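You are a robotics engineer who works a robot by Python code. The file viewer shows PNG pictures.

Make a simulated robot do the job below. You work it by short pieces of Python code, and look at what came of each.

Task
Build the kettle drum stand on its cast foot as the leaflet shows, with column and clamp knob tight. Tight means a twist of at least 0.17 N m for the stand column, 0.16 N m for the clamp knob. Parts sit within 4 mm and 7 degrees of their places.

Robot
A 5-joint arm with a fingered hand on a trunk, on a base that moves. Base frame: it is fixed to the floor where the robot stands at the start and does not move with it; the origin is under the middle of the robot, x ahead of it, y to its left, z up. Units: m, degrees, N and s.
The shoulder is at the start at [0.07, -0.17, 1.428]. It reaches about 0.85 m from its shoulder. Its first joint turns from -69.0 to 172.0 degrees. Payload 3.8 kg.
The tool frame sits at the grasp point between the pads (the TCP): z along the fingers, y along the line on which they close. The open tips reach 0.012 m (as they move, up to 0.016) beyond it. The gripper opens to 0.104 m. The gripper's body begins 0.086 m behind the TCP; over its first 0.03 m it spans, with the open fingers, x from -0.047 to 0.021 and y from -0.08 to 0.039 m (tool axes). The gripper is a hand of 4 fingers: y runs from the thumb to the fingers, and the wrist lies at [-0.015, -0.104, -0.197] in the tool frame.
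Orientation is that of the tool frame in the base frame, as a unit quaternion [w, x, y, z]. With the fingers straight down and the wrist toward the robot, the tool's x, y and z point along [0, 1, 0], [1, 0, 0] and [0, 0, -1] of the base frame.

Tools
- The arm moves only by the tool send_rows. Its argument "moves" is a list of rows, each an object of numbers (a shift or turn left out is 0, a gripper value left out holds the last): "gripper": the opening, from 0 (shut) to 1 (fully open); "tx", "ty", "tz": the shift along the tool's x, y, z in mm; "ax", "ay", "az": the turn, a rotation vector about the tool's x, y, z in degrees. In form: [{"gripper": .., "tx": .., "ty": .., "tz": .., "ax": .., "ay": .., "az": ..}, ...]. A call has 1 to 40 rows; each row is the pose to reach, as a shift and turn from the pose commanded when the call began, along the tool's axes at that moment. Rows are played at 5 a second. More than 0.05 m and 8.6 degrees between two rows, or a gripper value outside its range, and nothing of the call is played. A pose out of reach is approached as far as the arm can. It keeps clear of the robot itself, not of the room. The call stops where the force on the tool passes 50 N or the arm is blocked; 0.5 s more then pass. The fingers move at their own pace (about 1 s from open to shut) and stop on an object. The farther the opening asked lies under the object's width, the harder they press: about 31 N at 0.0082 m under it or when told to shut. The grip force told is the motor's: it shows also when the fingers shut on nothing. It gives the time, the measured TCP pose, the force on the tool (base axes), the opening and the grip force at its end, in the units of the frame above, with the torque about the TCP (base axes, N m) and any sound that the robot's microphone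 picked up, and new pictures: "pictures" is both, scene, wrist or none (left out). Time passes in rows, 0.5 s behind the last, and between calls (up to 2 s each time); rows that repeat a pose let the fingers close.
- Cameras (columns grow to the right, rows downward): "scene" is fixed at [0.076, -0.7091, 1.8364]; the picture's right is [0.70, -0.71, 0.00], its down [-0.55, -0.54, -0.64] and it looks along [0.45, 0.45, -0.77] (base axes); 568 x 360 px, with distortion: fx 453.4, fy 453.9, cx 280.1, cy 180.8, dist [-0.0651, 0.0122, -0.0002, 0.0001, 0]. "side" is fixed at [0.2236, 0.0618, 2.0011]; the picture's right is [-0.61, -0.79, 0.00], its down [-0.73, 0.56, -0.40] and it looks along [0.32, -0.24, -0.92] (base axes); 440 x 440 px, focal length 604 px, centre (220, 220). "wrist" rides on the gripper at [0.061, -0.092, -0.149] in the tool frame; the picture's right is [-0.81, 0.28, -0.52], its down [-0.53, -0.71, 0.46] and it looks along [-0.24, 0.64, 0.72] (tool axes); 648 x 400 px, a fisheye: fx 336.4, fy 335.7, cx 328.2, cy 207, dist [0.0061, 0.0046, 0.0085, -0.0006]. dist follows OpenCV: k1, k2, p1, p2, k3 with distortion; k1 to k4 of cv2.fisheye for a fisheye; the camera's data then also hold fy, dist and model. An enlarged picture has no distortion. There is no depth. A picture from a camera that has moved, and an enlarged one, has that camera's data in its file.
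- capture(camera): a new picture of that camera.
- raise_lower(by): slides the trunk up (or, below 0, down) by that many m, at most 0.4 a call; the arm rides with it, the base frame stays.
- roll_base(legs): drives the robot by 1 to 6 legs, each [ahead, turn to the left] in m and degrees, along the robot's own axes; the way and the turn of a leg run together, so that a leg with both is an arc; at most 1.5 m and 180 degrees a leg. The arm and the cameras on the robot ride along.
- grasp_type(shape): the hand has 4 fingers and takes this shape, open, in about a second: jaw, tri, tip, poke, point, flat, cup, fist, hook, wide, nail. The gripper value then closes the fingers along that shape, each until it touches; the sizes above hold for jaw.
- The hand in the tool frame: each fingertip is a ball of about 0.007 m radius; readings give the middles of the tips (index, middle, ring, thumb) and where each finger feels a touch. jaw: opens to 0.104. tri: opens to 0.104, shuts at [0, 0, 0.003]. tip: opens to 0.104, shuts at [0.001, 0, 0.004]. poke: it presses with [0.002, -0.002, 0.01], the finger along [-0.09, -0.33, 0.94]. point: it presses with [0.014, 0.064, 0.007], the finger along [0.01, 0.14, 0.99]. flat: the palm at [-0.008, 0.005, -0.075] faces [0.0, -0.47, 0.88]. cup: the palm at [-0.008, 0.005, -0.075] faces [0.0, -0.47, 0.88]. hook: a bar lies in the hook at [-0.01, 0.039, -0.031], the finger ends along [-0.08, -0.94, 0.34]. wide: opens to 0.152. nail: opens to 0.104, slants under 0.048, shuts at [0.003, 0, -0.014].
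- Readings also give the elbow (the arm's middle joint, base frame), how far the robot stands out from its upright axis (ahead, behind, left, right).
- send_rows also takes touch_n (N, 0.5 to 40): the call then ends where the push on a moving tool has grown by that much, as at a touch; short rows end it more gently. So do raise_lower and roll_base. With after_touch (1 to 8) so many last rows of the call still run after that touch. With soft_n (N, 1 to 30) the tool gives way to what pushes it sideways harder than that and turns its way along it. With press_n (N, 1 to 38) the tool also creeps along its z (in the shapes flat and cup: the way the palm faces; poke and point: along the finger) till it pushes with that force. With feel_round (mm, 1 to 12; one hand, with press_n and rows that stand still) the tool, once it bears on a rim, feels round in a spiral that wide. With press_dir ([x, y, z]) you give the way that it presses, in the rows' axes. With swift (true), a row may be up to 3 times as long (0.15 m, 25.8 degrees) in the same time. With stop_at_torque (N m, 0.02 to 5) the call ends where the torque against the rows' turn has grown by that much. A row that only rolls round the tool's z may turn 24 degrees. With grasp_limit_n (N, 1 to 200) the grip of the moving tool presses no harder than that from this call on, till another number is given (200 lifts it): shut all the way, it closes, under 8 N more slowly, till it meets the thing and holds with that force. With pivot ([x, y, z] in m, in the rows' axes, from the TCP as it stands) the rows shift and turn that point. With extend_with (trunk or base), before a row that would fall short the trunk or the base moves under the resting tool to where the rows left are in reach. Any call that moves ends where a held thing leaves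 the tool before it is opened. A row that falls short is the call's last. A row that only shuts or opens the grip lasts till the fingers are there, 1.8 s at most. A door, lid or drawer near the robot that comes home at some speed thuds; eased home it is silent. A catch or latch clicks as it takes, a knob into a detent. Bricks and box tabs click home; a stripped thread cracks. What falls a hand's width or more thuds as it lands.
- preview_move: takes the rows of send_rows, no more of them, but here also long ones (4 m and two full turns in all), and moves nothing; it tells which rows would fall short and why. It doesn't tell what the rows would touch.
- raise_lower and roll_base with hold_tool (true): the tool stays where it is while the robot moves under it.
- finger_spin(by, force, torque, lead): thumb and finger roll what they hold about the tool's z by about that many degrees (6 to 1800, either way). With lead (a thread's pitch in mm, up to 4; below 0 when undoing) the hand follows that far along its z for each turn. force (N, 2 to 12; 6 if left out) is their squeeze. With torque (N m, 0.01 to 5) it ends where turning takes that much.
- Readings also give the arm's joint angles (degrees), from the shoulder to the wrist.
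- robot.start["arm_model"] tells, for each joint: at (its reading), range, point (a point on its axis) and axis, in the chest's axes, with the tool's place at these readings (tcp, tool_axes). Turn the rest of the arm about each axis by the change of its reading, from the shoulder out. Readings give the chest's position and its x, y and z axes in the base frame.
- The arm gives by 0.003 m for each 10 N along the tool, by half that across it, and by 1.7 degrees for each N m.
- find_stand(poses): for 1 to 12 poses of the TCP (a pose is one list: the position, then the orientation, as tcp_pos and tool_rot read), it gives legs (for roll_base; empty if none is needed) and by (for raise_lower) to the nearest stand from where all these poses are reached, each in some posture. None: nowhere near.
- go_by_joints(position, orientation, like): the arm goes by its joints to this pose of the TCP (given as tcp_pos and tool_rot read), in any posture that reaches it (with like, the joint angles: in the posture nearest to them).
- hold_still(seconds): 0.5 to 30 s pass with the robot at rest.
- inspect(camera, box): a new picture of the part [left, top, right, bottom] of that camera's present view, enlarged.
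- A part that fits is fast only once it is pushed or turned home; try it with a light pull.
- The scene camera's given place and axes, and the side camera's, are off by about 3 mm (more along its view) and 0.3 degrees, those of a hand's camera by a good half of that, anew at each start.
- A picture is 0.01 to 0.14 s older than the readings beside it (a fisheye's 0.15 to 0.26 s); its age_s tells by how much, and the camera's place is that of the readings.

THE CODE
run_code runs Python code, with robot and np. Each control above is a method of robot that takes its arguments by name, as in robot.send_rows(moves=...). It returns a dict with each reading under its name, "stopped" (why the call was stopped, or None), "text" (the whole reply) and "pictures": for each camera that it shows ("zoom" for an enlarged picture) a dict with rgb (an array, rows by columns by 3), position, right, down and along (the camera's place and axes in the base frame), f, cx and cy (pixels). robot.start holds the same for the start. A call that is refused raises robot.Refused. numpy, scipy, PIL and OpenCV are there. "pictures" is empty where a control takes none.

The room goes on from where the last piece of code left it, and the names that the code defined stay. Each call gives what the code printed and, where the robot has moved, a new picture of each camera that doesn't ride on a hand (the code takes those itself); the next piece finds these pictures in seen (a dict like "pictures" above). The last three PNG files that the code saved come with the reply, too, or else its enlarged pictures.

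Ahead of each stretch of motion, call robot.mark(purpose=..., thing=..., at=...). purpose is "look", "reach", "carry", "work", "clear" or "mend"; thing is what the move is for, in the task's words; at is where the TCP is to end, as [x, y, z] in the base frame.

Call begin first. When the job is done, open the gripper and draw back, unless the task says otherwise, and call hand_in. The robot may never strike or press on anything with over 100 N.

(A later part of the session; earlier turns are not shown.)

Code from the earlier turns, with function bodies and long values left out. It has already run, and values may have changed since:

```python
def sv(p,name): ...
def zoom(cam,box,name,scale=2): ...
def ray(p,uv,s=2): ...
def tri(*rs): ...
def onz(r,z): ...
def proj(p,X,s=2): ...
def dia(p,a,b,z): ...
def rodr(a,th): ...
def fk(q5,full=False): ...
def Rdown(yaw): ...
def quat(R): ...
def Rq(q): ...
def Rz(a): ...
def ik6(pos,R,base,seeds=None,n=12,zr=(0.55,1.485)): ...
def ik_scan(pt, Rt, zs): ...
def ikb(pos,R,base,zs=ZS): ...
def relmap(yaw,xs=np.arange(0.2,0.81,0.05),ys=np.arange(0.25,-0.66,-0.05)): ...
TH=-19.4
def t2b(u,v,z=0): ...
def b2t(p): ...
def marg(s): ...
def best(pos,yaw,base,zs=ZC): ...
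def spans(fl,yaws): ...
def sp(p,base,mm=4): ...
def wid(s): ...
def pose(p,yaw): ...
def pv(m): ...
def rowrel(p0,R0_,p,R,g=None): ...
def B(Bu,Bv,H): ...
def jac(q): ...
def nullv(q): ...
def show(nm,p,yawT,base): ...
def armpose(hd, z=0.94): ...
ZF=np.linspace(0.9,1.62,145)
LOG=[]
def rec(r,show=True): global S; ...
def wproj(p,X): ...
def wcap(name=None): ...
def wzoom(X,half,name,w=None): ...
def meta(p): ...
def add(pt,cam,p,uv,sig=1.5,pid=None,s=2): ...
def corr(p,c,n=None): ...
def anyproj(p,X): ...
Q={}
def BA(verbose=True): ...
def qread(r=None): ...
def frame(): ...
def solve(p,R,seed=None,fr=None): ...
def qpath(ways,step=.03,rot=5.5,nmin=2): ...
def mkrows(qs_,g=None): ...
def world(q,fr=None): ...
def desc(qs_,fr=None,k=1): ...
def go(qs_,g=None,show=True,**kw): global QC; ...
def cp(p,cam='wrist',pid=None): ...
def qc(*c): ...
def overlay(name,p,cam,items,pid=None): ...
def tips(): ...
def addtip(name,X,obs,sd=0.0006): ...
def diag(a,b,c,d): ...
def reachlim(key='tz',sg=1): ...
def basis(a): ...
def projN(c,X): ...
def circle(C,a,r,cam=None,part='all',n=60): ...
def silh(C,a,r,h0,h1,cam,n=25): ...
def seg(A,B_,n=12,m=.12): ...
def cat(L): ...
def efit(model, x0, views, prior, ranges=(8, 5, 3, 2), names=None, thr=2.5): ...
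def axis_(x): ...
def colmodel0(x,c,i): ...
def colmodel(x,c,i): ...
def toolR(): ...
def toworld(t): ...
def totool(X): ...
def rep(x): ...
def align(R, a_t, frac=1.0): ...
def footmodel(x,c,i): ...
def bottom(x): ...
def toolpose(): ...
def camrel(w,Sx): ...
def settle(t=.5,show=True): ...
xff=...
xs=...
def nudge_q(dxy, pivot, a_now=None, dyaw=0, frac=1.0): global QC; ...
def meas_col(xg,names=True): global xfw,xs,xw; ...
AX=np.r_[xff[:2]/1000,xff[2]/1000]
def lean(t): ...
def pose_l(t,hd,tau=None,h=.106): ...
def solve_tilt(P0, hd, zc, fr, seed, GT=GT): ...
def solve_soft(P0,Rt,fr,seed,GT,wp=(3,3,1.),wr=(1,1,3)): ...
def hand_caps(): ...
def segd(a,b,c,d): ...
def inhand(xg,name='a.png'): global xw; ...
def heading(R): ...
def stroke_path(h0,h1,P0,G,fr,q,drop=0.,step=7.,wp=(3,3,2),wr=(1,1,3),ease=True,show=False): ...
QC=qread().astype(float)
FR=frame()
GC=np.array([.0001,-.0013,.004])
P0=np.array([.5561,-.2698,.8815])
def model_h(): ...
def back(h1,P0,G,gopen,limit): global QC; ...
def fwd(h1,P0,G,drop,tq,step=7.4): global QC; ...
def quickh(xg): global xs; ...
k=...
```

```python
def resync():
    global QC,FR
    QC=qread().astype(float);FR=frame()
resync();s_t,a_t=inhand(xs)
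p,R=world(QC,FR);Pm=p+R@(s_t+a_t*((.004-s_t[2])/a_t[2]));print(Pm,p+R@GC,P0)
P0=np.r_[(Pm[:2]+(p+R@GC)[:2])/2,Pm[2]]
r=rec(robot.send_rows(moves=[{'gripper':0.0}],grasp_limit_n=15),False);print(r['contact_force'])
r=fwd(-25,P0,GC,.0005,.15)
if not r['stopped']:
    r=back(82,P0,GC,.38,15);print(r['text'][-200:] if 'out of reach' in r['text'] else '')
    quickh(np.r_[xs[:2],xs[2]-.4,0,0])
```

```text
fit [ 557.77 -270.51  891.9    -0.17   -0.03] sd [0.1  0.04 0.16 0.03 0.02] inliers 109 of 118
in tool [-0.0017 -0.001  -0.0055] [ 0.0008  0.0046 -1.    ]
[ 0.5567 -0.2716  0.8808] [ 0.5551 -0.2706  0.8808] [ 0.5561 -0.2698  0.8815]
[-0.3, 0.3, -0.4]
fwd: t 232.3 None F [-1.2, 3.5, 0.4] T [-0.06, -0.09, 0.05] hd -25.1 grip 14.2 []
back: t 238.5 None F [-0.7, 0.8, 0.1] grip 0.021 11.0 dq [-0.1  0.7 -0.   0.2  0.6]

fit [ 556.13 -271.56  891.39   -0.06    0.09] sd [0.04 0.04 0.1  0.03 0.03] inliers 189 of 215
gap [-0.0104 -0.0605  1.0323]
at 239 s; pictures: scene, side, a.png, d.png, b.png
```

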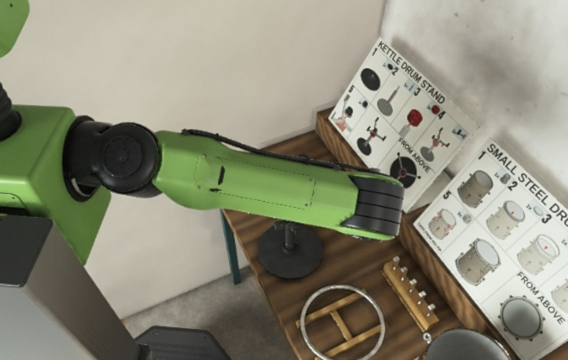

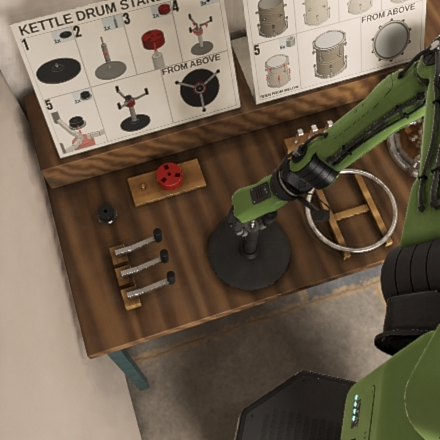

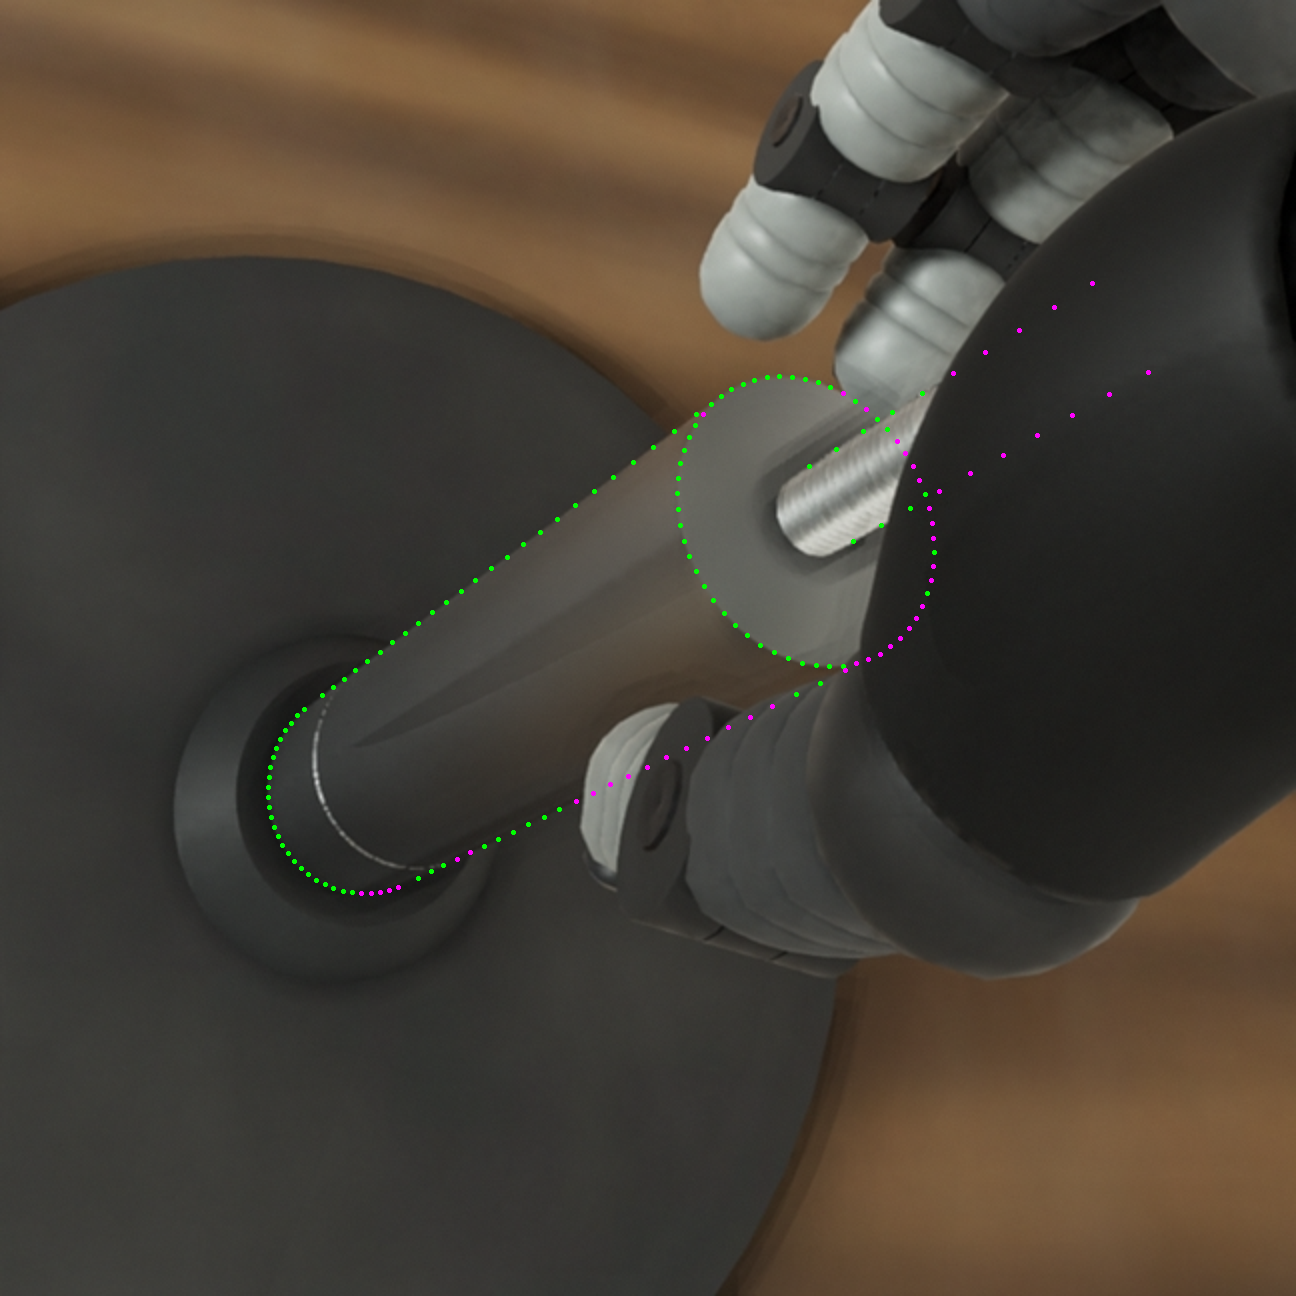

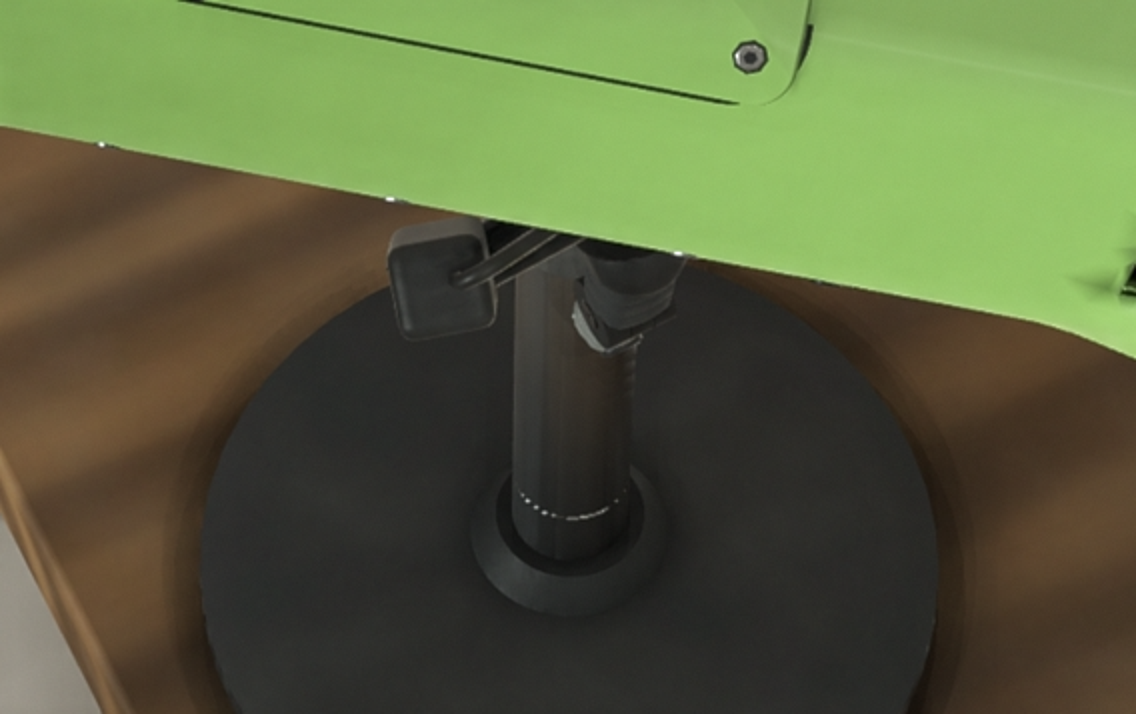

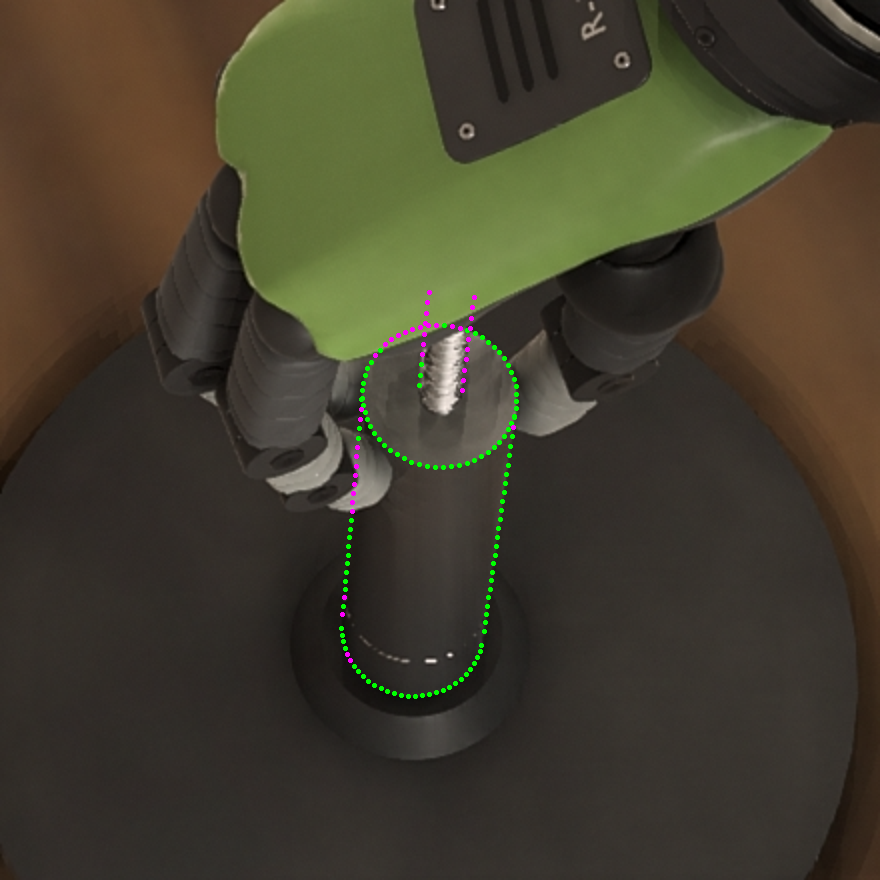

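```python
for k in range(4):
    r=fwd(-25,P0,GC,.0004,.15,step=5.)
    if r['stopped'] or 'out of reach' in r['text']: break
    r=back(82,P0,GC,.38,15)
    if r['stopped'] or 'out of reach' in r['text']: break
print(r['text']);settle()
```

```text
fwd: t 243.2 stopped in row 16: the torque grew by the amount asked; the commanded pose is now the measured one F [2.0, -3.1, 2.1] T [-0.01, -0.04, 0.15] hd 14.0 grip 14.8 []
time: 243.2
tcp_pos: [0.5576, -0.273, 0.8848]
tool_rot: [0.006, 0.74, 0.673, 0.004]
contact_force: [2.0, -3.1, 2.1]
wrist_torque: [-0.01, -0.04, 0.15]
grip_width: 0.0181
gripper_force: 14.8
shape: tri
fingertips: [[0.0087, 0.0144, 0.0033], [-0.0087, 0.0133, 0.004], [-0.0259, -0.0052, -0.0649], [-0.0023, -0.02, 0.002]]
touch: [[0.0069, 0.01, 0.0026], [-0.0062, 0.0095, 0.0036], -, [0.0004, -0.0156, 0.0025]]
joint angles: [-34.9, 47.6, 0.0, 124.5, 0.0, -70.9, 79.9]
elbow: [0.3139, -0.5167, 1.1494]
joints allow a turn about the tool's z of: [0.0, 0.0]
trunk travel left (down, up): [-0.806, 0.134]
robot x, y, heading: [0.0719, -0.1751, 39.9]
stands out: [0.351, 0.272, 0.309, 0.5]
chest position: [0.0748, -0.1728, 1.3548]
chest axes: [[0.7681, 0.6403, 0.0002], [-0.6403, 0.7681, 0.0008], [0.0004, -0.0007, 1.0]]
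stopped in row 16: the torque grew by the amount asked; the commanded pose is now the measured one
time: 243.7
tcp_pos: [0.5575, -0.2731, 0.8848]
tool_rot: [0.006, 0.739, 0.673, 0.004]
contact_force: [2.6, -3.0, 1.0]
mean force: [2.05, -3.05, 1.73]
wrist_torque: [0.04, -0.04, 0.2]
grip_width: 0.0182
gripper_force: 14.5
shape: tri
fingertips: [[0.0093, 0.0151, 0.0029], [-0.0087, 0.0133, 0.004], [-0.0259, -0.0052, -0.0649], [-0.002, -0.0203, 0.0025]]
touch: [[0.0076, 0.0108, 0.0032], [-0.0058, 0.0091, 0.0033], -, [-0.0006, -0.0166, 0.0029]]
joint angles: [-34.9, 47.7, 0.0, 124.5, 0.0, -70.9, 79.9]
elbow: [0.314, -0.5172, 1.1495]
trunk travel left (down, up): [-0.806, 0.134]
robot x, y, heading: [0.0719, -0.1751, 39.9]
stands out: [0.351, 0.272, 0.309, 0.5]
chest position: [0.0747, -0.1729, 1.3547]
chest axes: [[0.7681, 0.6404, 0.0002], [-0.6404, 0.7681, 0.0008], [0.0004, -0.0008, 1.0]]
at 244 s; pictures: scene, side
```

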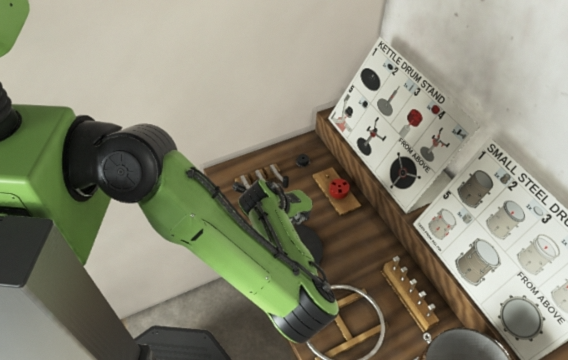

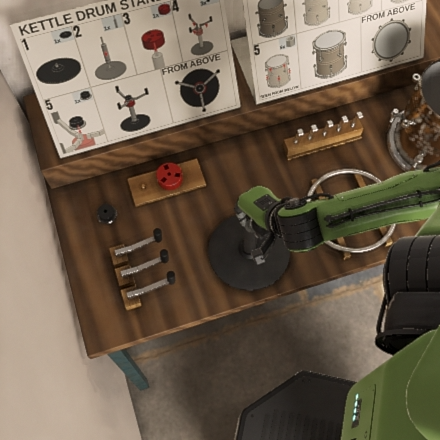

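```python
def torque(n=4):
    T=[]
    for _ in range(n): T.append(settle(.5,False)['wrist_torque'])
    T=np.array(T);print('torque',T.mean(0).round(3),T[:,2],'F',S['mean force'],'grip',S['gripper_force'],'hd',round(heading(Rq(S['tool_rot'])),1));return T.mean(0)
def tighten(deg,G,dtq,limit,step=1.):
    global QC
    resync();p,R=world(QC,FR);Pp=p+R@G;h=heading(R);out=[];q=QC
    for d in np.arange(step,deg+1e-6,step):
        q,e=solve_soft(Pp,Rz(-d)@R,FR,q,G);out.append(q)
    rows=[dict(w,gripper=0.) for w in mkrows(out)];assert pv(rows).startswith('every')
    r=rec(robot.send_rows(moves=rows,stop_at_torque=dtq,grasp_limit_n=limit),False);print(r['stopped'],r['wrist_torque'],[l for l in r['text'].split('\n') if 'sound' in l or 'heard' in l or 'reach' in l]);resync();return r
r=tighten(16,GC,.11,24);T=torque(3);print(S['fingertips'])
```

```text
stopped in row 10: the torque grew by the amount asked; the commanded pose is now the measured one [-0.01, -0.03, 0.28] []
torque [-0.027 -0.073  0.267] [0.29 0.25 0.26] F [-0.85, -2.45, 0.27] grip 24.0 hd 5.6
[[0.0097, 0.0147, 0.0045], [-0.0073, 0.0108, 0.0029], [-0.0259, -0.0052, -0.0649], [0.0007, -0.02, 0.0034]]
at 249 s; pictures: scene, side
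```

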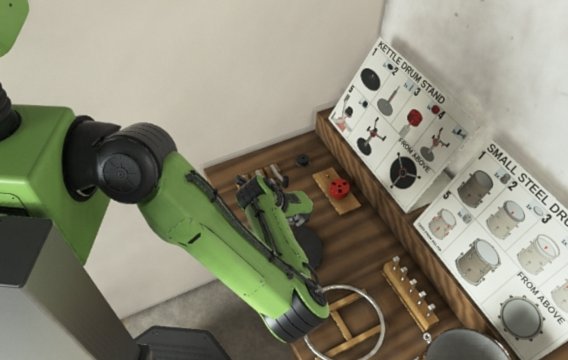

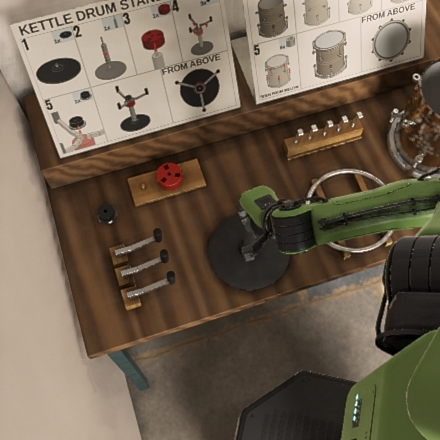

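```python
SHZ=.891
def armTCP(hd,z=SHZ+.028+.0145,off=.034):
    a=np.radians(TH+hd-90);return np.array([AX[0]+off*np.cos(a),AX[1]+off*np.sin(a),z])
B0=FR[0][:2].copy()
for H in (55,59.3,63,67,71):
    o={}
    for hd in range(-50,141,10):
        s=[s for s in ikb(armTCP(hd),Rdown(TH+hd),(B0[0],B0[1],H+TH),ZF) if s[5]>1.1]
        o[hd]='/'.join('%d(%d)'%(x[5]*1000,marg(x)) for x in s)
    print(H,o)
for H,zc in ((59.3,1.40),(59.3,1.39),(63,1.40),(55,1.375)):
    fr=(np.r_[B0,zc],H+TH);print('swing',H,zc);q=np.array([-55,83,105,-6,71.]);res_={}
    for rg in (range(80,121,10),range(70,-51,-10)):
        q=np.array([-55,83,105,-6,71.])
        for hd in rg:
            q,e=solve_soft(armTCP(hd),Rdown(TH+hd),fr,q,np.zeros(3));res_[hd]=(round(float(e[2]),1),round(float(np.hypot(e[3],e[4])),1))
    print(dict(sorted(res_.items())))
for H in (80,85,90,95):
    print('rack',H,[[ (np.round(s[:5]).astype(int).tolist(),round(float(s[5]),3)) for s in ikb(Q[k]+Rz(TH)@[0,-.015,0],Rdown(TH),(B0[0],B0[1],H+TH),ZF) if s[5]>1] for k in ('a1peg','a3peg')])
```

```text
55 {-50: '', -40: '', -30: '', -20: '1336(6)', -10: '1365(13)', 0: '1391(17)', 10: '', 20: '1348(3)/1472(34)', 30: '1360(11)', 40: '1373(13)', 50: '1380(13)', 60: '1382(12)', 70: '1379(11)', 80: '1373(11)', 90: '1365(10)', 100: '1355(9)', 110: '1345(8)', 120: '1335(7)', 130: '1326(6)', 140: '1320(5)'}
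59.3 {-50: '', -40: '', -30: '1361(3)', -20: '1377(14)', -10: '1391(16)', 0: '1404(18)', 10: '1415(21)', 20: '1377(11)/1430(23)', 30: '1411(17)/1563(38)', 40: '1417(16)', 50: '1417(14)', 60: '1414(12)', 70: '1408(11)', 80: '1401(10)', 90: '1392(9)', 100: '1382(7)', 110: '1372(6)', 120: '1362(5)', 130: '1354(3)', 140: '1348(2)'}
63 {-50: '', -40: '1396(2)', -30: '1399(10)', -20: '1404(18)', -10: '1409(19)', 0: '1410(19)', 10: '1374(0)/1398(14)', 20: '', 30: '', 40: '1473(20)', 50: '1454(16)', 60: '1443(13)', 70: '1433(11)', 80: '1423(9)', 90: '1413(8)', 100: '1402(6)', 110: '1392(5)', 120: '1382(3)', 130: '1374(1)', 140: ''}
67 {-50: '1453(7)', -40: '1440(11)', -30: '1433(17)', -20: '1429(22)', -10: '1424(21)', 0: '1413(14)', 10: '', 20: '', 30: '', 40: '1571(31)', 50: '1499(19)', 60: '1476(15)', 70: '1461(12)', 80: '1447(9)', 90: '1435(7)', 100: '1423(5)', 110: '1411(4)', 120: '1401(2)', 130: '1392(0)', 140: ''}
71 {-50: '1500(15)', -40: '1478(18)', -30: '1462(23)', -20: '1450(23)', -10: '1435(16)', 0: '1408(4)', 10: '', 20: '', 30: '', 40: '', 50: '1551(24)', 60: '1511(17)', 70: '1488(13)', 80: '1471(10)', 90: '1455(7)', 100: '1441(5)', 110: '1429(3)', 120: '1417(1)', 130: '', 140: ''}
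swing 59.3 1.4
{-50: (0.2, 3.6), -40: (0.2, 3.4), -30: (0.2, 2.7), -20: (0.1, 1.8), -10: (0.1, 0.7), 0: (-0.0, 0.3), 10: (-0.0, 0.9), 20: (-0.0, 0.6), 30: (-0.1, 0.8), 40: (-0.6, 2.7), 50: (-1.5, 4.4), 60: (-2.6, 5.0), 70: (-3.2, 3.6), 80: (-0.4, 0.5), 90: (3.3, 3.9), 100: (7.5, 8.4), 110: (13.4, 10.9), 120: (9.6, 16.4)}
swing 59.3 1.39
{-50: (0.2, 3.1), -40: (0.2, 2.8), -30: (0.1, 2.0), -20: (0.1, 1.0), -10: (-0.0, 0.1), 0: (-0.1, 1.1), 10: (-0.1, 1.4), 20: (0.0, 0.5), 30: (-0.3, 1.9), 40: (-1.3, 4.8), 50: (-2.6, 7.4), 60: (-4.3, 9.1), 70: (-6.6, 9.1), 80: (-5.2, 5.4), 90: (-0.9, 1.0), 100: (3.2, 3.4), 110: (7.0, 7.1), 120: (8.0, 10.7)}
swing 63 1.4
{-50: (0.0, 0.1), -40: (0.0, 0.3), -30: (0.0, 0.0), -20: (-0.0, 0.4), -10: (-0.1, 0.8), 0: (-0.1, 0.8), 10: (0.0, 0.0), 20: (-0.1, 2.3), 30: (-1.0, 5.6), 40: (-2.3, 9.0), 50: (-3.8, 11.8), 60: (-5.5, 14.0), 70: (-7.6, 15.1), 80: (-6.8, 11.4), 90: (-3.7, 6.3), 100: (-0.8, 1.2), 110: (2.2, 3.2), 120: (4.7, 6.7)}
swing 55 1.375
{-50: (0.3, 6.5), -40: (0.3, 5.7), -30: (0.3, 4.4), -20: (0.2, 2.7), -10: (0.1, 0.8), 0: (-0.1, 1.2), 10: (-0.2, 2.9), 20: (-0.1, 3.7), 30: (0.3, 2.7), 40: (0.1, 0.3), 50: (-0.8, 2.0), 60: (-2.0, 3.0), 70: (-2.4, 1.8), 80: (1.2, 0.8), 90: (6.0, 4.4), 100: (9.5, 9.1), 110: (8.2, 13.6), 120: (7.3, 15.6)}
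rack 80 [[([1, 37, 87, -81, 81], 1.282)], []]
rack 85 [[([-3, 37, 76, -71, 88], 1.339)], [([-8, 37, 111, -101, 91], 1.231)]]
rack 90 [[([-5, 37, 66, -62, 93], 1.385)], [([-15, 38, 102, -90, 99], 1.294)]]
rack 95 [[([-6, 37, 55, -53, 97], 1.422)], [([-19, 38, 93, -81, 105], 1.343)]]
at 249 s; pictures: none, as the robot has not moved
```

```python
resync();p,R=world(QC,FR);h=heading(R)
HUB=Q['hubc'].copy();GH=np.array([0.0,-.001,0])
Rh=Rdown(TH+78);zg=HUB[2]-.010
qh,dzh=solve(np.r_[HUB[:2],zg]-Rh@GH,Rh,[-48,120,72,31,103]);print(qh,dzh)
qa,e=solve_soft(p+[0,0,.04],Rdown(TH+h+4),FR,QC,np.zeros(3),wr=(1,1,.6));print(qa,e)
qb,e=solve_soft(p+[.012,0,.08],Rdown(TH+h+12),FR,qa,np.zeros(3),wr=(1,1,.4));print(qb,e)
path=qpath([qa,qb,qh],step=.028)
for q in path:
    p_,R_=world(q,FR);t_=R_.T@(AX+[0,0,.1725]-p_);print(np.round(q).astype(int),b2t(p_),round(heading(R_)),'tilt',round(np.degrees(np.arccos(min(1,-R_[2,2])))),'rod tip in tool',np.round(t_*1000))
print(pv(mkrows(path)))
```

```text
[-48.1466 119.2014  72.1251  30.7086 104.6464] -0.32213323512317554
[-35.9829  53.0824 131.618  -80.3531  88.6037] [-0.0288  0.0149 -0.2654 -0.8423 -3.2362 -0.7224]
[-58.1681  95.0999 136.0308 -72.9336 128.9387] [-0.046   0.0559 -0.9697 -0.2716 -5.5725 -0.0655]
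[-33  47 126 -79  84] [ 0.1166 -0.388   0.8968] 6 tilt 1 rod tip in tool [  4.  -1. -46.]
[-34  50 129 -80  86] [ 0.1166 -0.3878  0.9106] 8 tilt 2 rod tip in tool [  3.  -0. -33.]
[-36  53 132 -80  89] [ 0.1157 -0.388   0.9266] 9 tilt 3 rod tip in tool [  4.   0. -17.]
[-39  58 135 -81  93] [ 0.1147 -0.3893  0.9415] 10 tilt 5 rod tip in tool [ 5.  1. -2.]
[-41  63 137 -81  97] [ 0.114  -0.3914  0.9537] 11 tilt 6 rod tip in tool [ 7.  1. 11.]
[-44  68 138 -81 102] [ 0.1139 -0.3935  0.9629] 12 tilt 6 rod tip in tool [ 9.  0. 20.]
[-47  74 139 -81 108] [ 0.1148 -0.3948  0.9689] 13 tilt 7 rod tip in tool [10. -1. 26.]
[-51  80 139 -80 114] [ 0.1168 -0.3947  0.9716] 14 tilt 7 rod tip in tool [11. -3. 28.]
[-54  86 139 -78 121] [ 0.1201 -0.3923  0.971 ] 15 tilt 7 rod tip in tool [ 9. -7. 27.]
[-57  93 137 -74 127] [ 0.1252 -0.3866  0.9666] 17 tilt 6 rod tip in tool [  5. -12.  22.]
[-60 100 134 -69 133] [ 0.1329 -0.3756  0.9582] 20 tilt 5 rod tip in tool [ -2. -21.  13.]
[-62 105 129 -62 136] [ 0.1431 -0.3618  0.9492] 23 tilt 3 rod tip in tool [ -9. -36.   4.]
[-62 109 125 -55 137] [ 0.1549 -0.3484  0.9427] 27 tilt 2 rod tip in tool [-14. -52.  -2.]
[-62 112 121 -48 136] [ 0.1683 -0.3355  0.9392] 31 tilt 1 rod tip in tool [-14. -71.  -4.]
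[-62 114 116 -40 135] [ 0.1829 -0.3233  0.9388] 35 tilt 2 rod tip in tool [-11. -91.  -3.]
[-61 115 112 -33 133] [ 0.1985 -0.312   0.9415] 39 tilt 2 rod tip in tool [  -3. -111.    2.]
[-60 116 108 -26 131] [ 0.2146 -0.3017  0.9472] 43 tilt 3 rod tip in tool [   8. -129.   10.]
[-59 117 103 -20 128] [ 0.2309 -0.2925  0.9557] 47 tilt 3 rod tip in tool [  22. -146.   20.]
[-58 118  99 -13 126] [ 0.2469 -0.2847  0.9664] 51 tilt 3 rod tip in tool [  39. -159.   33.]
[-56 118  95  -6 123] [ 0.2622 -0.2783  0.9791] 55 tilt 3 rod tip in tool [  59. -170.   47.]
[-55 118  91   0 120] [ 0.2767 -0.2733  0.9932] 59 tilt 3 rod tip in tool [  79. -177.   61.]
[-54 119  88   5 117] [ 0.2899 -0.2696  1.0081] 62 tilt 3 rod tip in tool [ 100. -180.   76.]
[-53 119  84  11 115] [ 0.3018 -0.2672  1.0234] 66 tilt 2 rod tip in tool [ 120. -181.   90.]
[-52 119  81  16 112] [ 0.3122 -0.2659  1.0386] 69 tilt 2 rod tip in tool [ 139. -180.  103.]
[-51 119  79  20 110] [ 0.3212 -0.2655  1.0531] 72 tilt 1 rod tip in tool [ 157. -176.  116.]
[-50 119  76  24 108] [ 0.3287 -0.2657  1.0665] 74 tilt 1 rod tip in tool [ 172. -171.  127.]
[-49 119  74  28 106] [ 0.3348 -0.2664  1.0785] 76 tilt 0 rod tip in tool [ 185. -166.  137.]
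[-48 119  72  31 105] [ 0.3395 -0.2673  1.0885] 78 tilt 0 rod tip in tool [ 196. -161.  145.]
every row is in reach
at 249 s; pictures: scene, side
```

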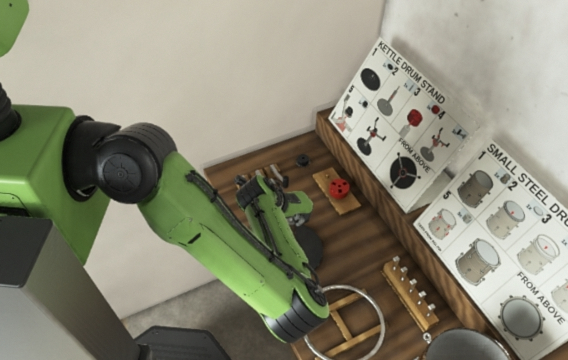

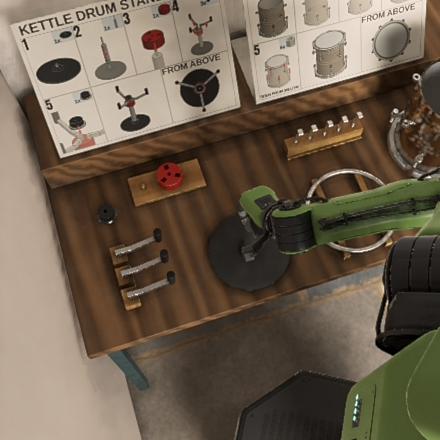

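```python
def caps(op):
    y=op/2+.007
    return [([0,-y,.002],[0,-y-.004,-.02],.009),([0,-y-.004,-.02],[0,-.03-y*.45,-.045],.011),([0,-.03-y*.45,-.045],[-.002,-.03,-.09],.018),([.008,y,.003],[.011,.03+y*.55,-.04],.009),([-.009,y,.004],[-.008,.03+y*.55,-.04],.009),([-.0255,-.007,-.056],[-.026,.005,-.033],.009),([-.026,.005,-.033],[-.027,.035,-.04],.009),([.005,-.02,-.105],[.005,.025,-.085],.018)]
def clear(p,R,obs,op):
    return min(segd(np.array(a),np.array(b),R.T@(A-p),R.T@(B_-p))-r_-ro for a,b,r_ in caps(op) for A,B_,ro in obs)
COLOBS=[(AX,AX+[0,0,.1205],.014),(AX+[0,0,.12],AX+[0,0,.1725],.004)]
def off(hd,d,dirn,z): a=np.radians(TH+dirn);return np.r_[AX[:2]+d*np.array([np.cos(a),np.sin(a)]),z]
qa,e=solve_soft(off(0,.001,-30,.888),Rdown(TH+32),FR,QC,np.zeros(3));print(qa,e)
qb,e=solve_soft(off(0,.022,-28,.897),Rdown(TH+56),FR,qa,np.zeros(3),wp=(3,3,.2));print(qb,e)
qc_,e=solve_soft(off(0,.075,-8,.92),Rdown(TH+70),FR,qb,np.zeros(3),wp=(3,3,.05));print(qc_,e)
path=qpath([qa,qb,qc_,qh],step=.03,rot=7)
for q in path:
    p_,R_=world(q,FR);t_=R_.T@(AX+[0,0,.1725]-p_);print(np.round(q).astype(int),b2t(p_),round(heading(R_)),'tilt',round(np.degrees(np.arccos(min(1,-R_[2,2])))),'rod tip',np.round(t_*1000),'clear',round(1000*clear(p_,R_,COLOBS,.06)))
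print(pv(mkrows(path)))
```

```text
[-43.7969  59.3089 123.2284 -52.6341  79.7023] [-0.0209 -0.0202  0.0162  0.7213 -2.0786  0.0034]
[-54.0492  79.1994 114.4416 -26.89    81.4667] [  0.0222   0.0512 -13.2773  -1.3822   0.7689  -0.0306]
[-54.0245  86.081   99.8944  -3.3876  77.4371] [  0.0042   0.0044 -30.3728  -0.0408   0.0847   0.0029]
[-33  46 124 -75  82] [ 0.117  -0.3875  0.8858] 8 tilt 0 rod tip [  3.  -2. -57.] clear 12
[-35  48 124 -72  82] [ 0.1177 -0.3867  0.8862] 12 tilt 1 rod tip [  3.  -2. -57.] clear 11
[-36  50 124 -68  81] [ 0.1177 -0.3857  0.8867] 16 tilt 1 rod tip [  2.  -1. -57.] clear 11
[-38  52 124 -64  80] [ 0.1172 -0.3848  0.8872] 20 tilt 2 rod tip [  2.  -1. -56.] clear 12
[-41  55 124 -59  80] [ 0.1162 -0.3843  0.8876] 26 tilt 2 rod tip [  1.   1. -56.] clear 12
[-43  59 123 -53  80] [ 0.1154 -0.3848  0.888 ] 31 tilt 2 rod tip [  1.   2. -55.] clear 13
[-46  63 122 -48  80] [ 0.1159 -0.3868  0.8881] 37 tilt 2 rod tip [  3.   2. -55.] clear 14
[-49  69 121 -42  81] [ 0.1185 -0.3896  0.8876] 43 tilt 1 rod tip [  6.   2. -56.] clear 13
[-52  74 118 -35  82] [ 0.1236 -0.3924  0.8861] 49 tilt 1 rod tip [ 11.  -0. -57.] clear 14
[-54  78 115 -28  82] [ 0.1317 -0.3944  0.8842] 55 tilt 1 rod tip [ 19.  -3. -59.] clear 16
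[-55  81 111 -21  81] [ 0.143  -0.3958  0.8824] 60 tilt 2 rod tip [ 30.  -6. -61.] clear 21
[-55  83 107 -14  79] [ 0.1577 -0.3966  0.8822] 64 tilt 1 rod tip [ 44.  -9. -61.] clear 30
[-54  85 103  -7  78] [ 0.1762 -0.3962  0.8854] 68 tilt 1 rod tip [ 62. -13. -58.] clear 43
[-54  87  98   0  78] [ 0.1993 -0.393   0.8944] 71 tilt 0 rod tip [ 83. -19. -49.] clear 62
[-53  91  93   6  79] [ 0.224  -0.3856  0.9096] 74 tilt 1 rod tip [106. -29. -34.] clear 84
[-52  94  90  10  81] [ 0.2456 -0.3759  0.9272] 75 tilt 1 rod tip [125. -41. -16.] clear 106
[-52  97  87  14  84] [ 0.2644 -0.3646  0.9459] 76 tilt 1 rod tip [141. -55.   2.] clear 127
[-51 101  84  17  87] [ 0.2806 -0.3525  0.9652] 77 tilt 1 rod tip [155. -69.  21.] clear 146
[-51 104  82  20  90] [ 0.2943 -0.3399  0.9843] 78 tilt 1 rod tip [166. -83.  41.] clear 163
[-50 107  80  22  93] [ 0.3059 -0.3273  1.0031] 78 tilt 1 rod tip [175. -97.  59.] clear 180
[-50 110  78  24  95] [ 0.3153 -0.3149  1.021 ] 78 tilt 1 rod tip [ 181. -111.   77.] clear 197
[-49 112  77  26  98] [ 0.323  -0.3032  1.0378] 78 tilt 1 rod tip [ 187. -124.   94.] clear 213
[-49 114  75  27 100] [ 0.329  -0.2923  1.0532] 78 tilt 0 rod tip [ 190. -135.  110.] clear 227
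[-49 116  74  29 102] [ 0.3336 -0.2826  1.067 ] 78 tilt 0 rod tip [ 193. -146.  124.] clear 240
[-48 118  73  30 103] [ 0.337  -0.2742  1.0788] 78 tilt 0 rod tip [ 195. -154.  136.] clear 251
[-48 119  72  31 105] [ 0.3395 -0.2673  1.0885] 78 tilt 0 rod tip [ 196. -161.  145.] clear 260
every row is in reach
at 249 s; pictures: scene, side
```

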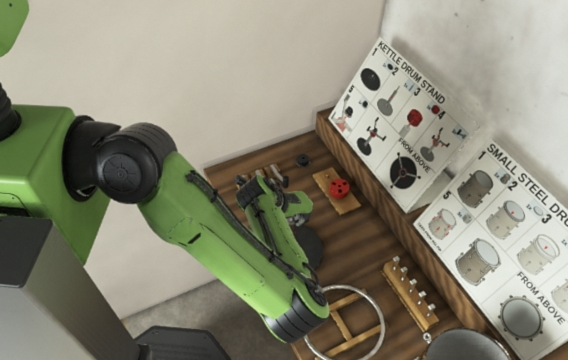

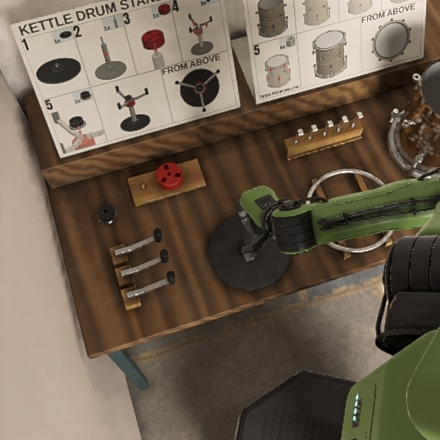

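```python
robot.mark(purpose='clear',thing='stand column',at=[float(x) for x in world(qc_,FR)[0]])
r=rec(robot.send_rows(moves=[{'gripper':.45}]),False)
robot.mark(purpose='reach',thing='hub',at=[float(HUB[0]),float(HUB[1]),float(zg)])
rows=mkrows(path)
for i,w in enumerate(rows): w['gripper']=float(np.interp(i,[0,5],[.55,.76]))
r=rec(robot.send_rows(moves=rows),False);print(r['stopped'],'out of reach' in r['text'],qread()-path[-1],r['tcp_pos'])
assert not r['stopped'] and 'out of reach' not in r['text']
r=rec(robot.raise_lower(by=float(.815-r['tcp_pos'][2])),False);settle()
Wq=wzoom(HUB,90,'a.png');Za=zoom('side',[130,130,210,210],'b.png')
def hubmodel(x,c,i,R=.0285,H=.028):
    C=x[:3]/1000;a=axis_(x[3:5]);a/=np.linalg.norm(a);e1=np.array([np.cos(np.radians(x[5]+TH)),np.sin(np.radians(x[5]+TH)),0]);e1-=a*(e1@a);e1/=np.linalg.norm(e1);e2=np.cross(a,e1)
    L=[circle(C,a,.00435,n=24)]
    for k in range(3):
        u=np.cos(k*2*np.pi/3)*e1+np.sin(k*2*np.pi/3)*e2;v=np.cross(a,u);c0=C+u*.0191
        cs=[c0+u*su*.00635+v*sv_*.00535 for su,sv_ in((1,1),(1,-1),(-1,-1),(-1,1))]
        L+=[seg(cs[j],cs[j-1],6,.2) for j in range(4)]
    return cat(L)
xh=efit(hubmodel,np.r_[HUB*1000,0,0,4],[cp(Wq)],np.array([3,3,3,.1,.1,2]),ranges=(14,8,5,3,2),names=['a.png'])
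p_,R_=toolpose();print('hub in tool',R_.T@(xh[:3]/1000-p_))
```

```text
None False [ 0.4466 -0.4014 -0.1251  0.1914  0.1536] [0.8084, -0.2365, 1.0889]
time: 260.2
tcp_pos: [0.8088, -0.2372, 0.8159]
tool_rot: [0.0, 0.274, 0.962, 0.001]
contact_force: [0.4, -0.6, -0.2]
mean force: [-0.12, -0.31, -0.16]
wrist_torque: [-0.01, 0.02, 0.0]
grip_width: 0.0778
gripper_force: 0.0
shape: tri
fingertips: [[0.0089, 0.0462, 0.0038], [-0.0083, 0.0463, 0.0039], [-0.0248, -0.007, -0.0561], [0.0005, -0.0482, 0.0034]]
joint angles: [-48.2, 119.1, 0.0, 72.1, 0.0, 30.5, 104.9]
elbow: [0.5354, -0.3956, 1.1728]
trunk travel left (down, up): [-0.532, 0.408]
robot x, y, heading: [0.0719, -0.1751, 39.9]
stands out: [0.598, 0.272, 0.309, 0.623]
chest position: [0.0737, -0.1719, 1.0808]
chest axes: [[0.768, 0.6404, -0.0001], [-0.6404, 0.768, 0.0003], [0.0003, -0.0002, 1.0]]
fit [ 808.12 -236.43  775.84    0.      0.04    4.07] sd [0.09 0.05 0.19 0.09 0.09 0.06] inliers 94 of 96
hub in tool [0.001  0.0002 0.0393]
at 260 s; pictures: scene, side, b.png, a.png
```

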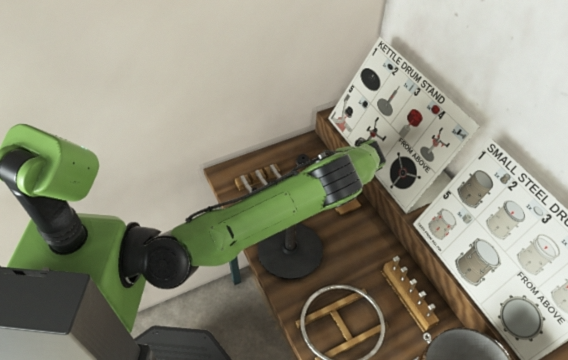

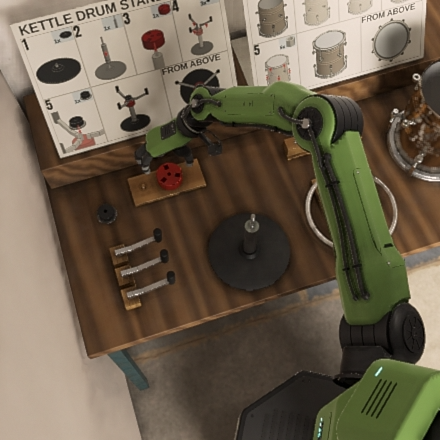

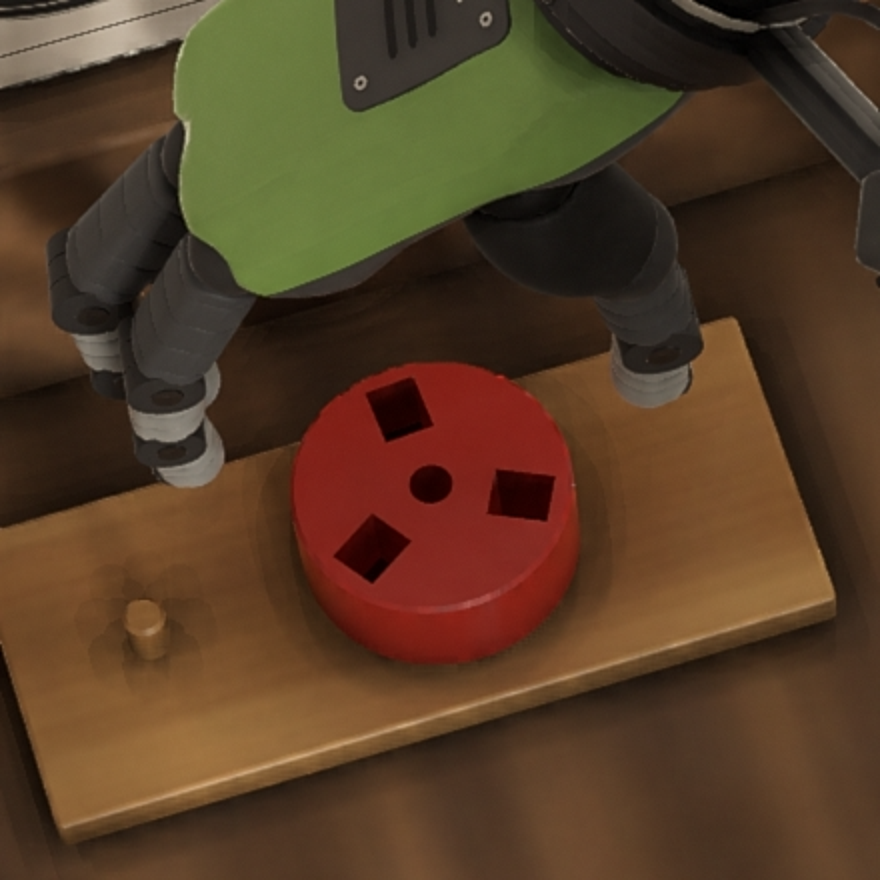

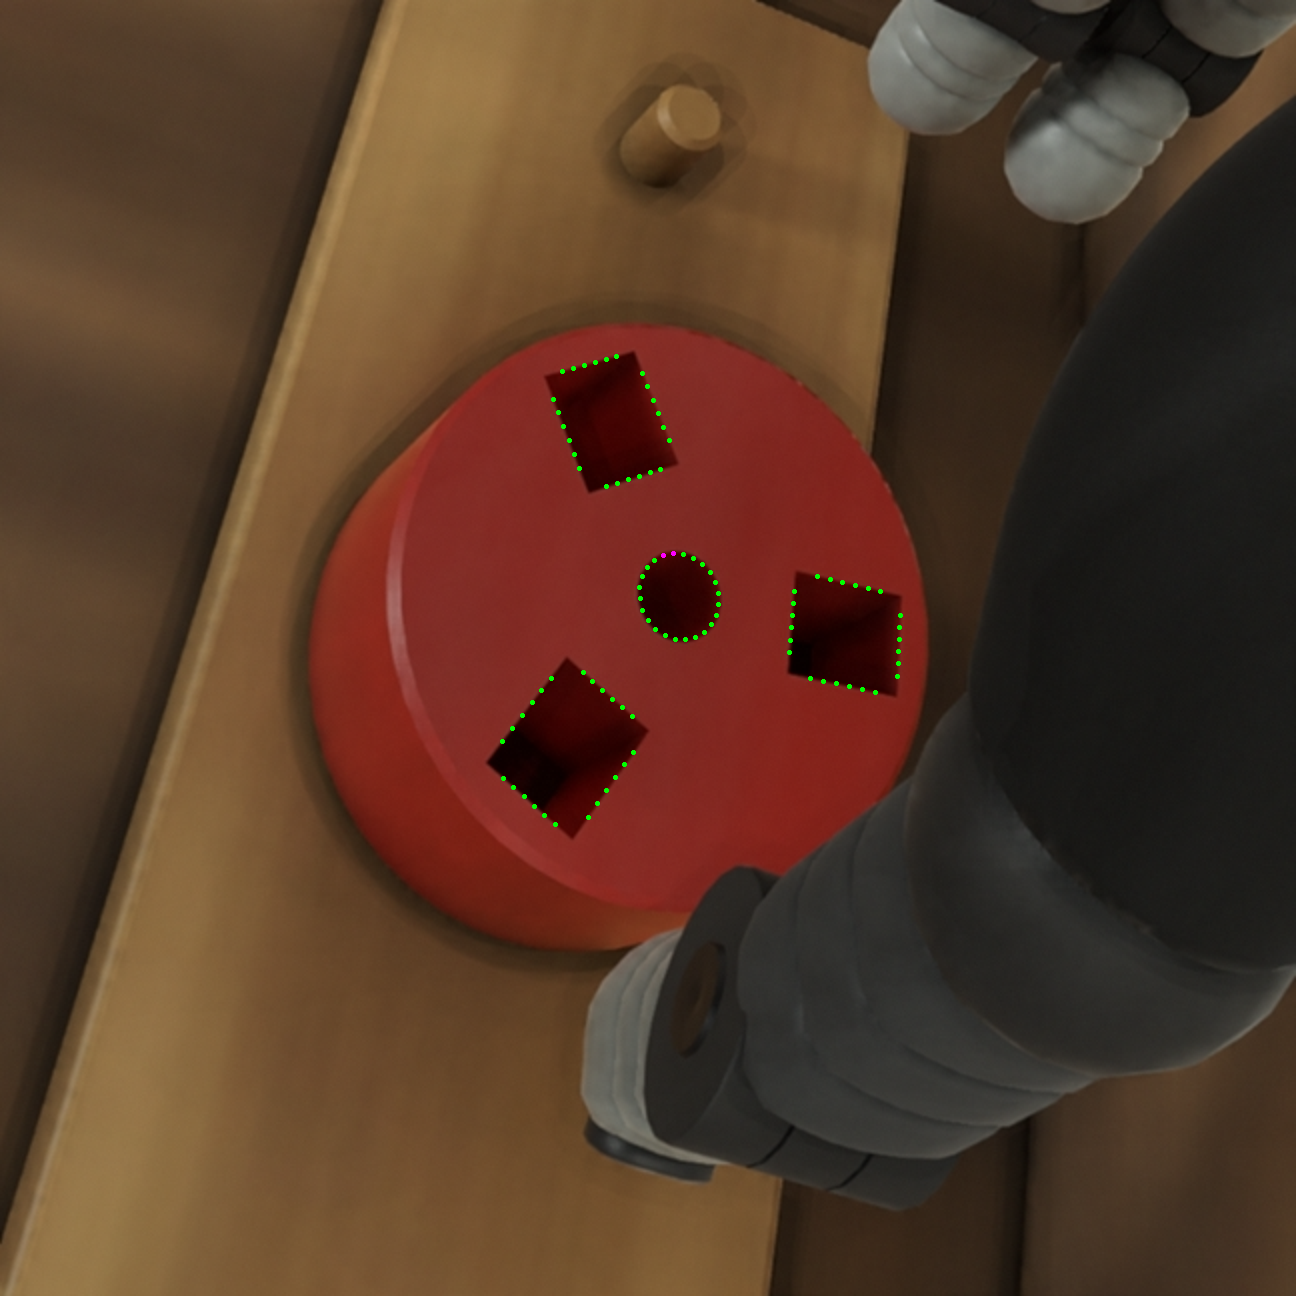

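```python
r=rec(robot.raise_lower(by=-0.048),False);print(r['contact_force'],r['tcp_pos'])
r=rec(robot.send_rows(moves=[{'gripper':0.0}],grasp_limit_n=15));settle(show=False)
Wq=wzoom(HUB,100,'a.png')
xh=efit(hubmodel,xh,[cp(Wq)],np.array([3,3,3,1,1,3]),ranges=(14,8,5,3,2),names=['a.png'])
p_,R_=toolpose();print('hub in tool',R_.T@(xh[:3]/1000-p_),S['fingertips'],S['gripper_force'])
```

```text
[0.6, 0.0, 0.3] [0.8076, -0.2377, 0.7671]
time: 263.2
tcp_pos: [0.8082, -0.2376, 0.767]
tool_rot: [-0.001, 0.273, 0.962, 0.0]
contact_force: [0.0, 0.4, 0.9]
mean force: [-0.01, -0.08, 0.2]
wrist_torque: [-0.04, 0.01, -0.01]
grip_width: 0.0499
gripper_force: 15.9
shape: tri
fingertips: [[0.0086, 0.0319, 0.0042], [-0.009, 0.0324, 0.0049], [-0.0255, -0.0065, -0.0616], [0.0006, -0.0339, 0.0029]]
touch: [[0.008, 0.0283, 0.0037], [-0.0072, 0.0273, 0.0031], -, [0.0013, -0.0283, 0.0027]]
joint angles: [-48.1, 119.0, 0.0, 71.9, 0.0, 30.9, 104.8]
elbow: [0.5355, -0.3962, 1.1196]
joints allow a turn about the tool's z of: [0.0, 0.0]
trunk travel left (down, up): [-0.484, 0.456]
robot x, y, heading: [0.0719, -0.1751, 39.9]
stands out: [0.591, 0.272, 0.309, 0.624]
chest position: [0.0742, -0.1749, 1.0316]
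chest axes: [[0.768, 0.6404, 0.0], [-0.6404, 0.768, 0.0002], [0.0002, -0.0001, 1.0]]
fit [ 807.1  -235.75  777.09   -0.39    0.77    2.9 ] sd [0.22 0.13 0.33 0.31 0.25 0.14] inliers 60 of 72
hub in tool [ 0.0023  0.0003 -0.0099] [[0.0086, 0.0319, 0.0042], [-0.009, 0.0324, 0.0049], [-0.0253, -0.0048, -0.0652], [0.0006, -0.0339, 0.0029]] 15.4
at 264 s; pictures: scene, side, a.png
```

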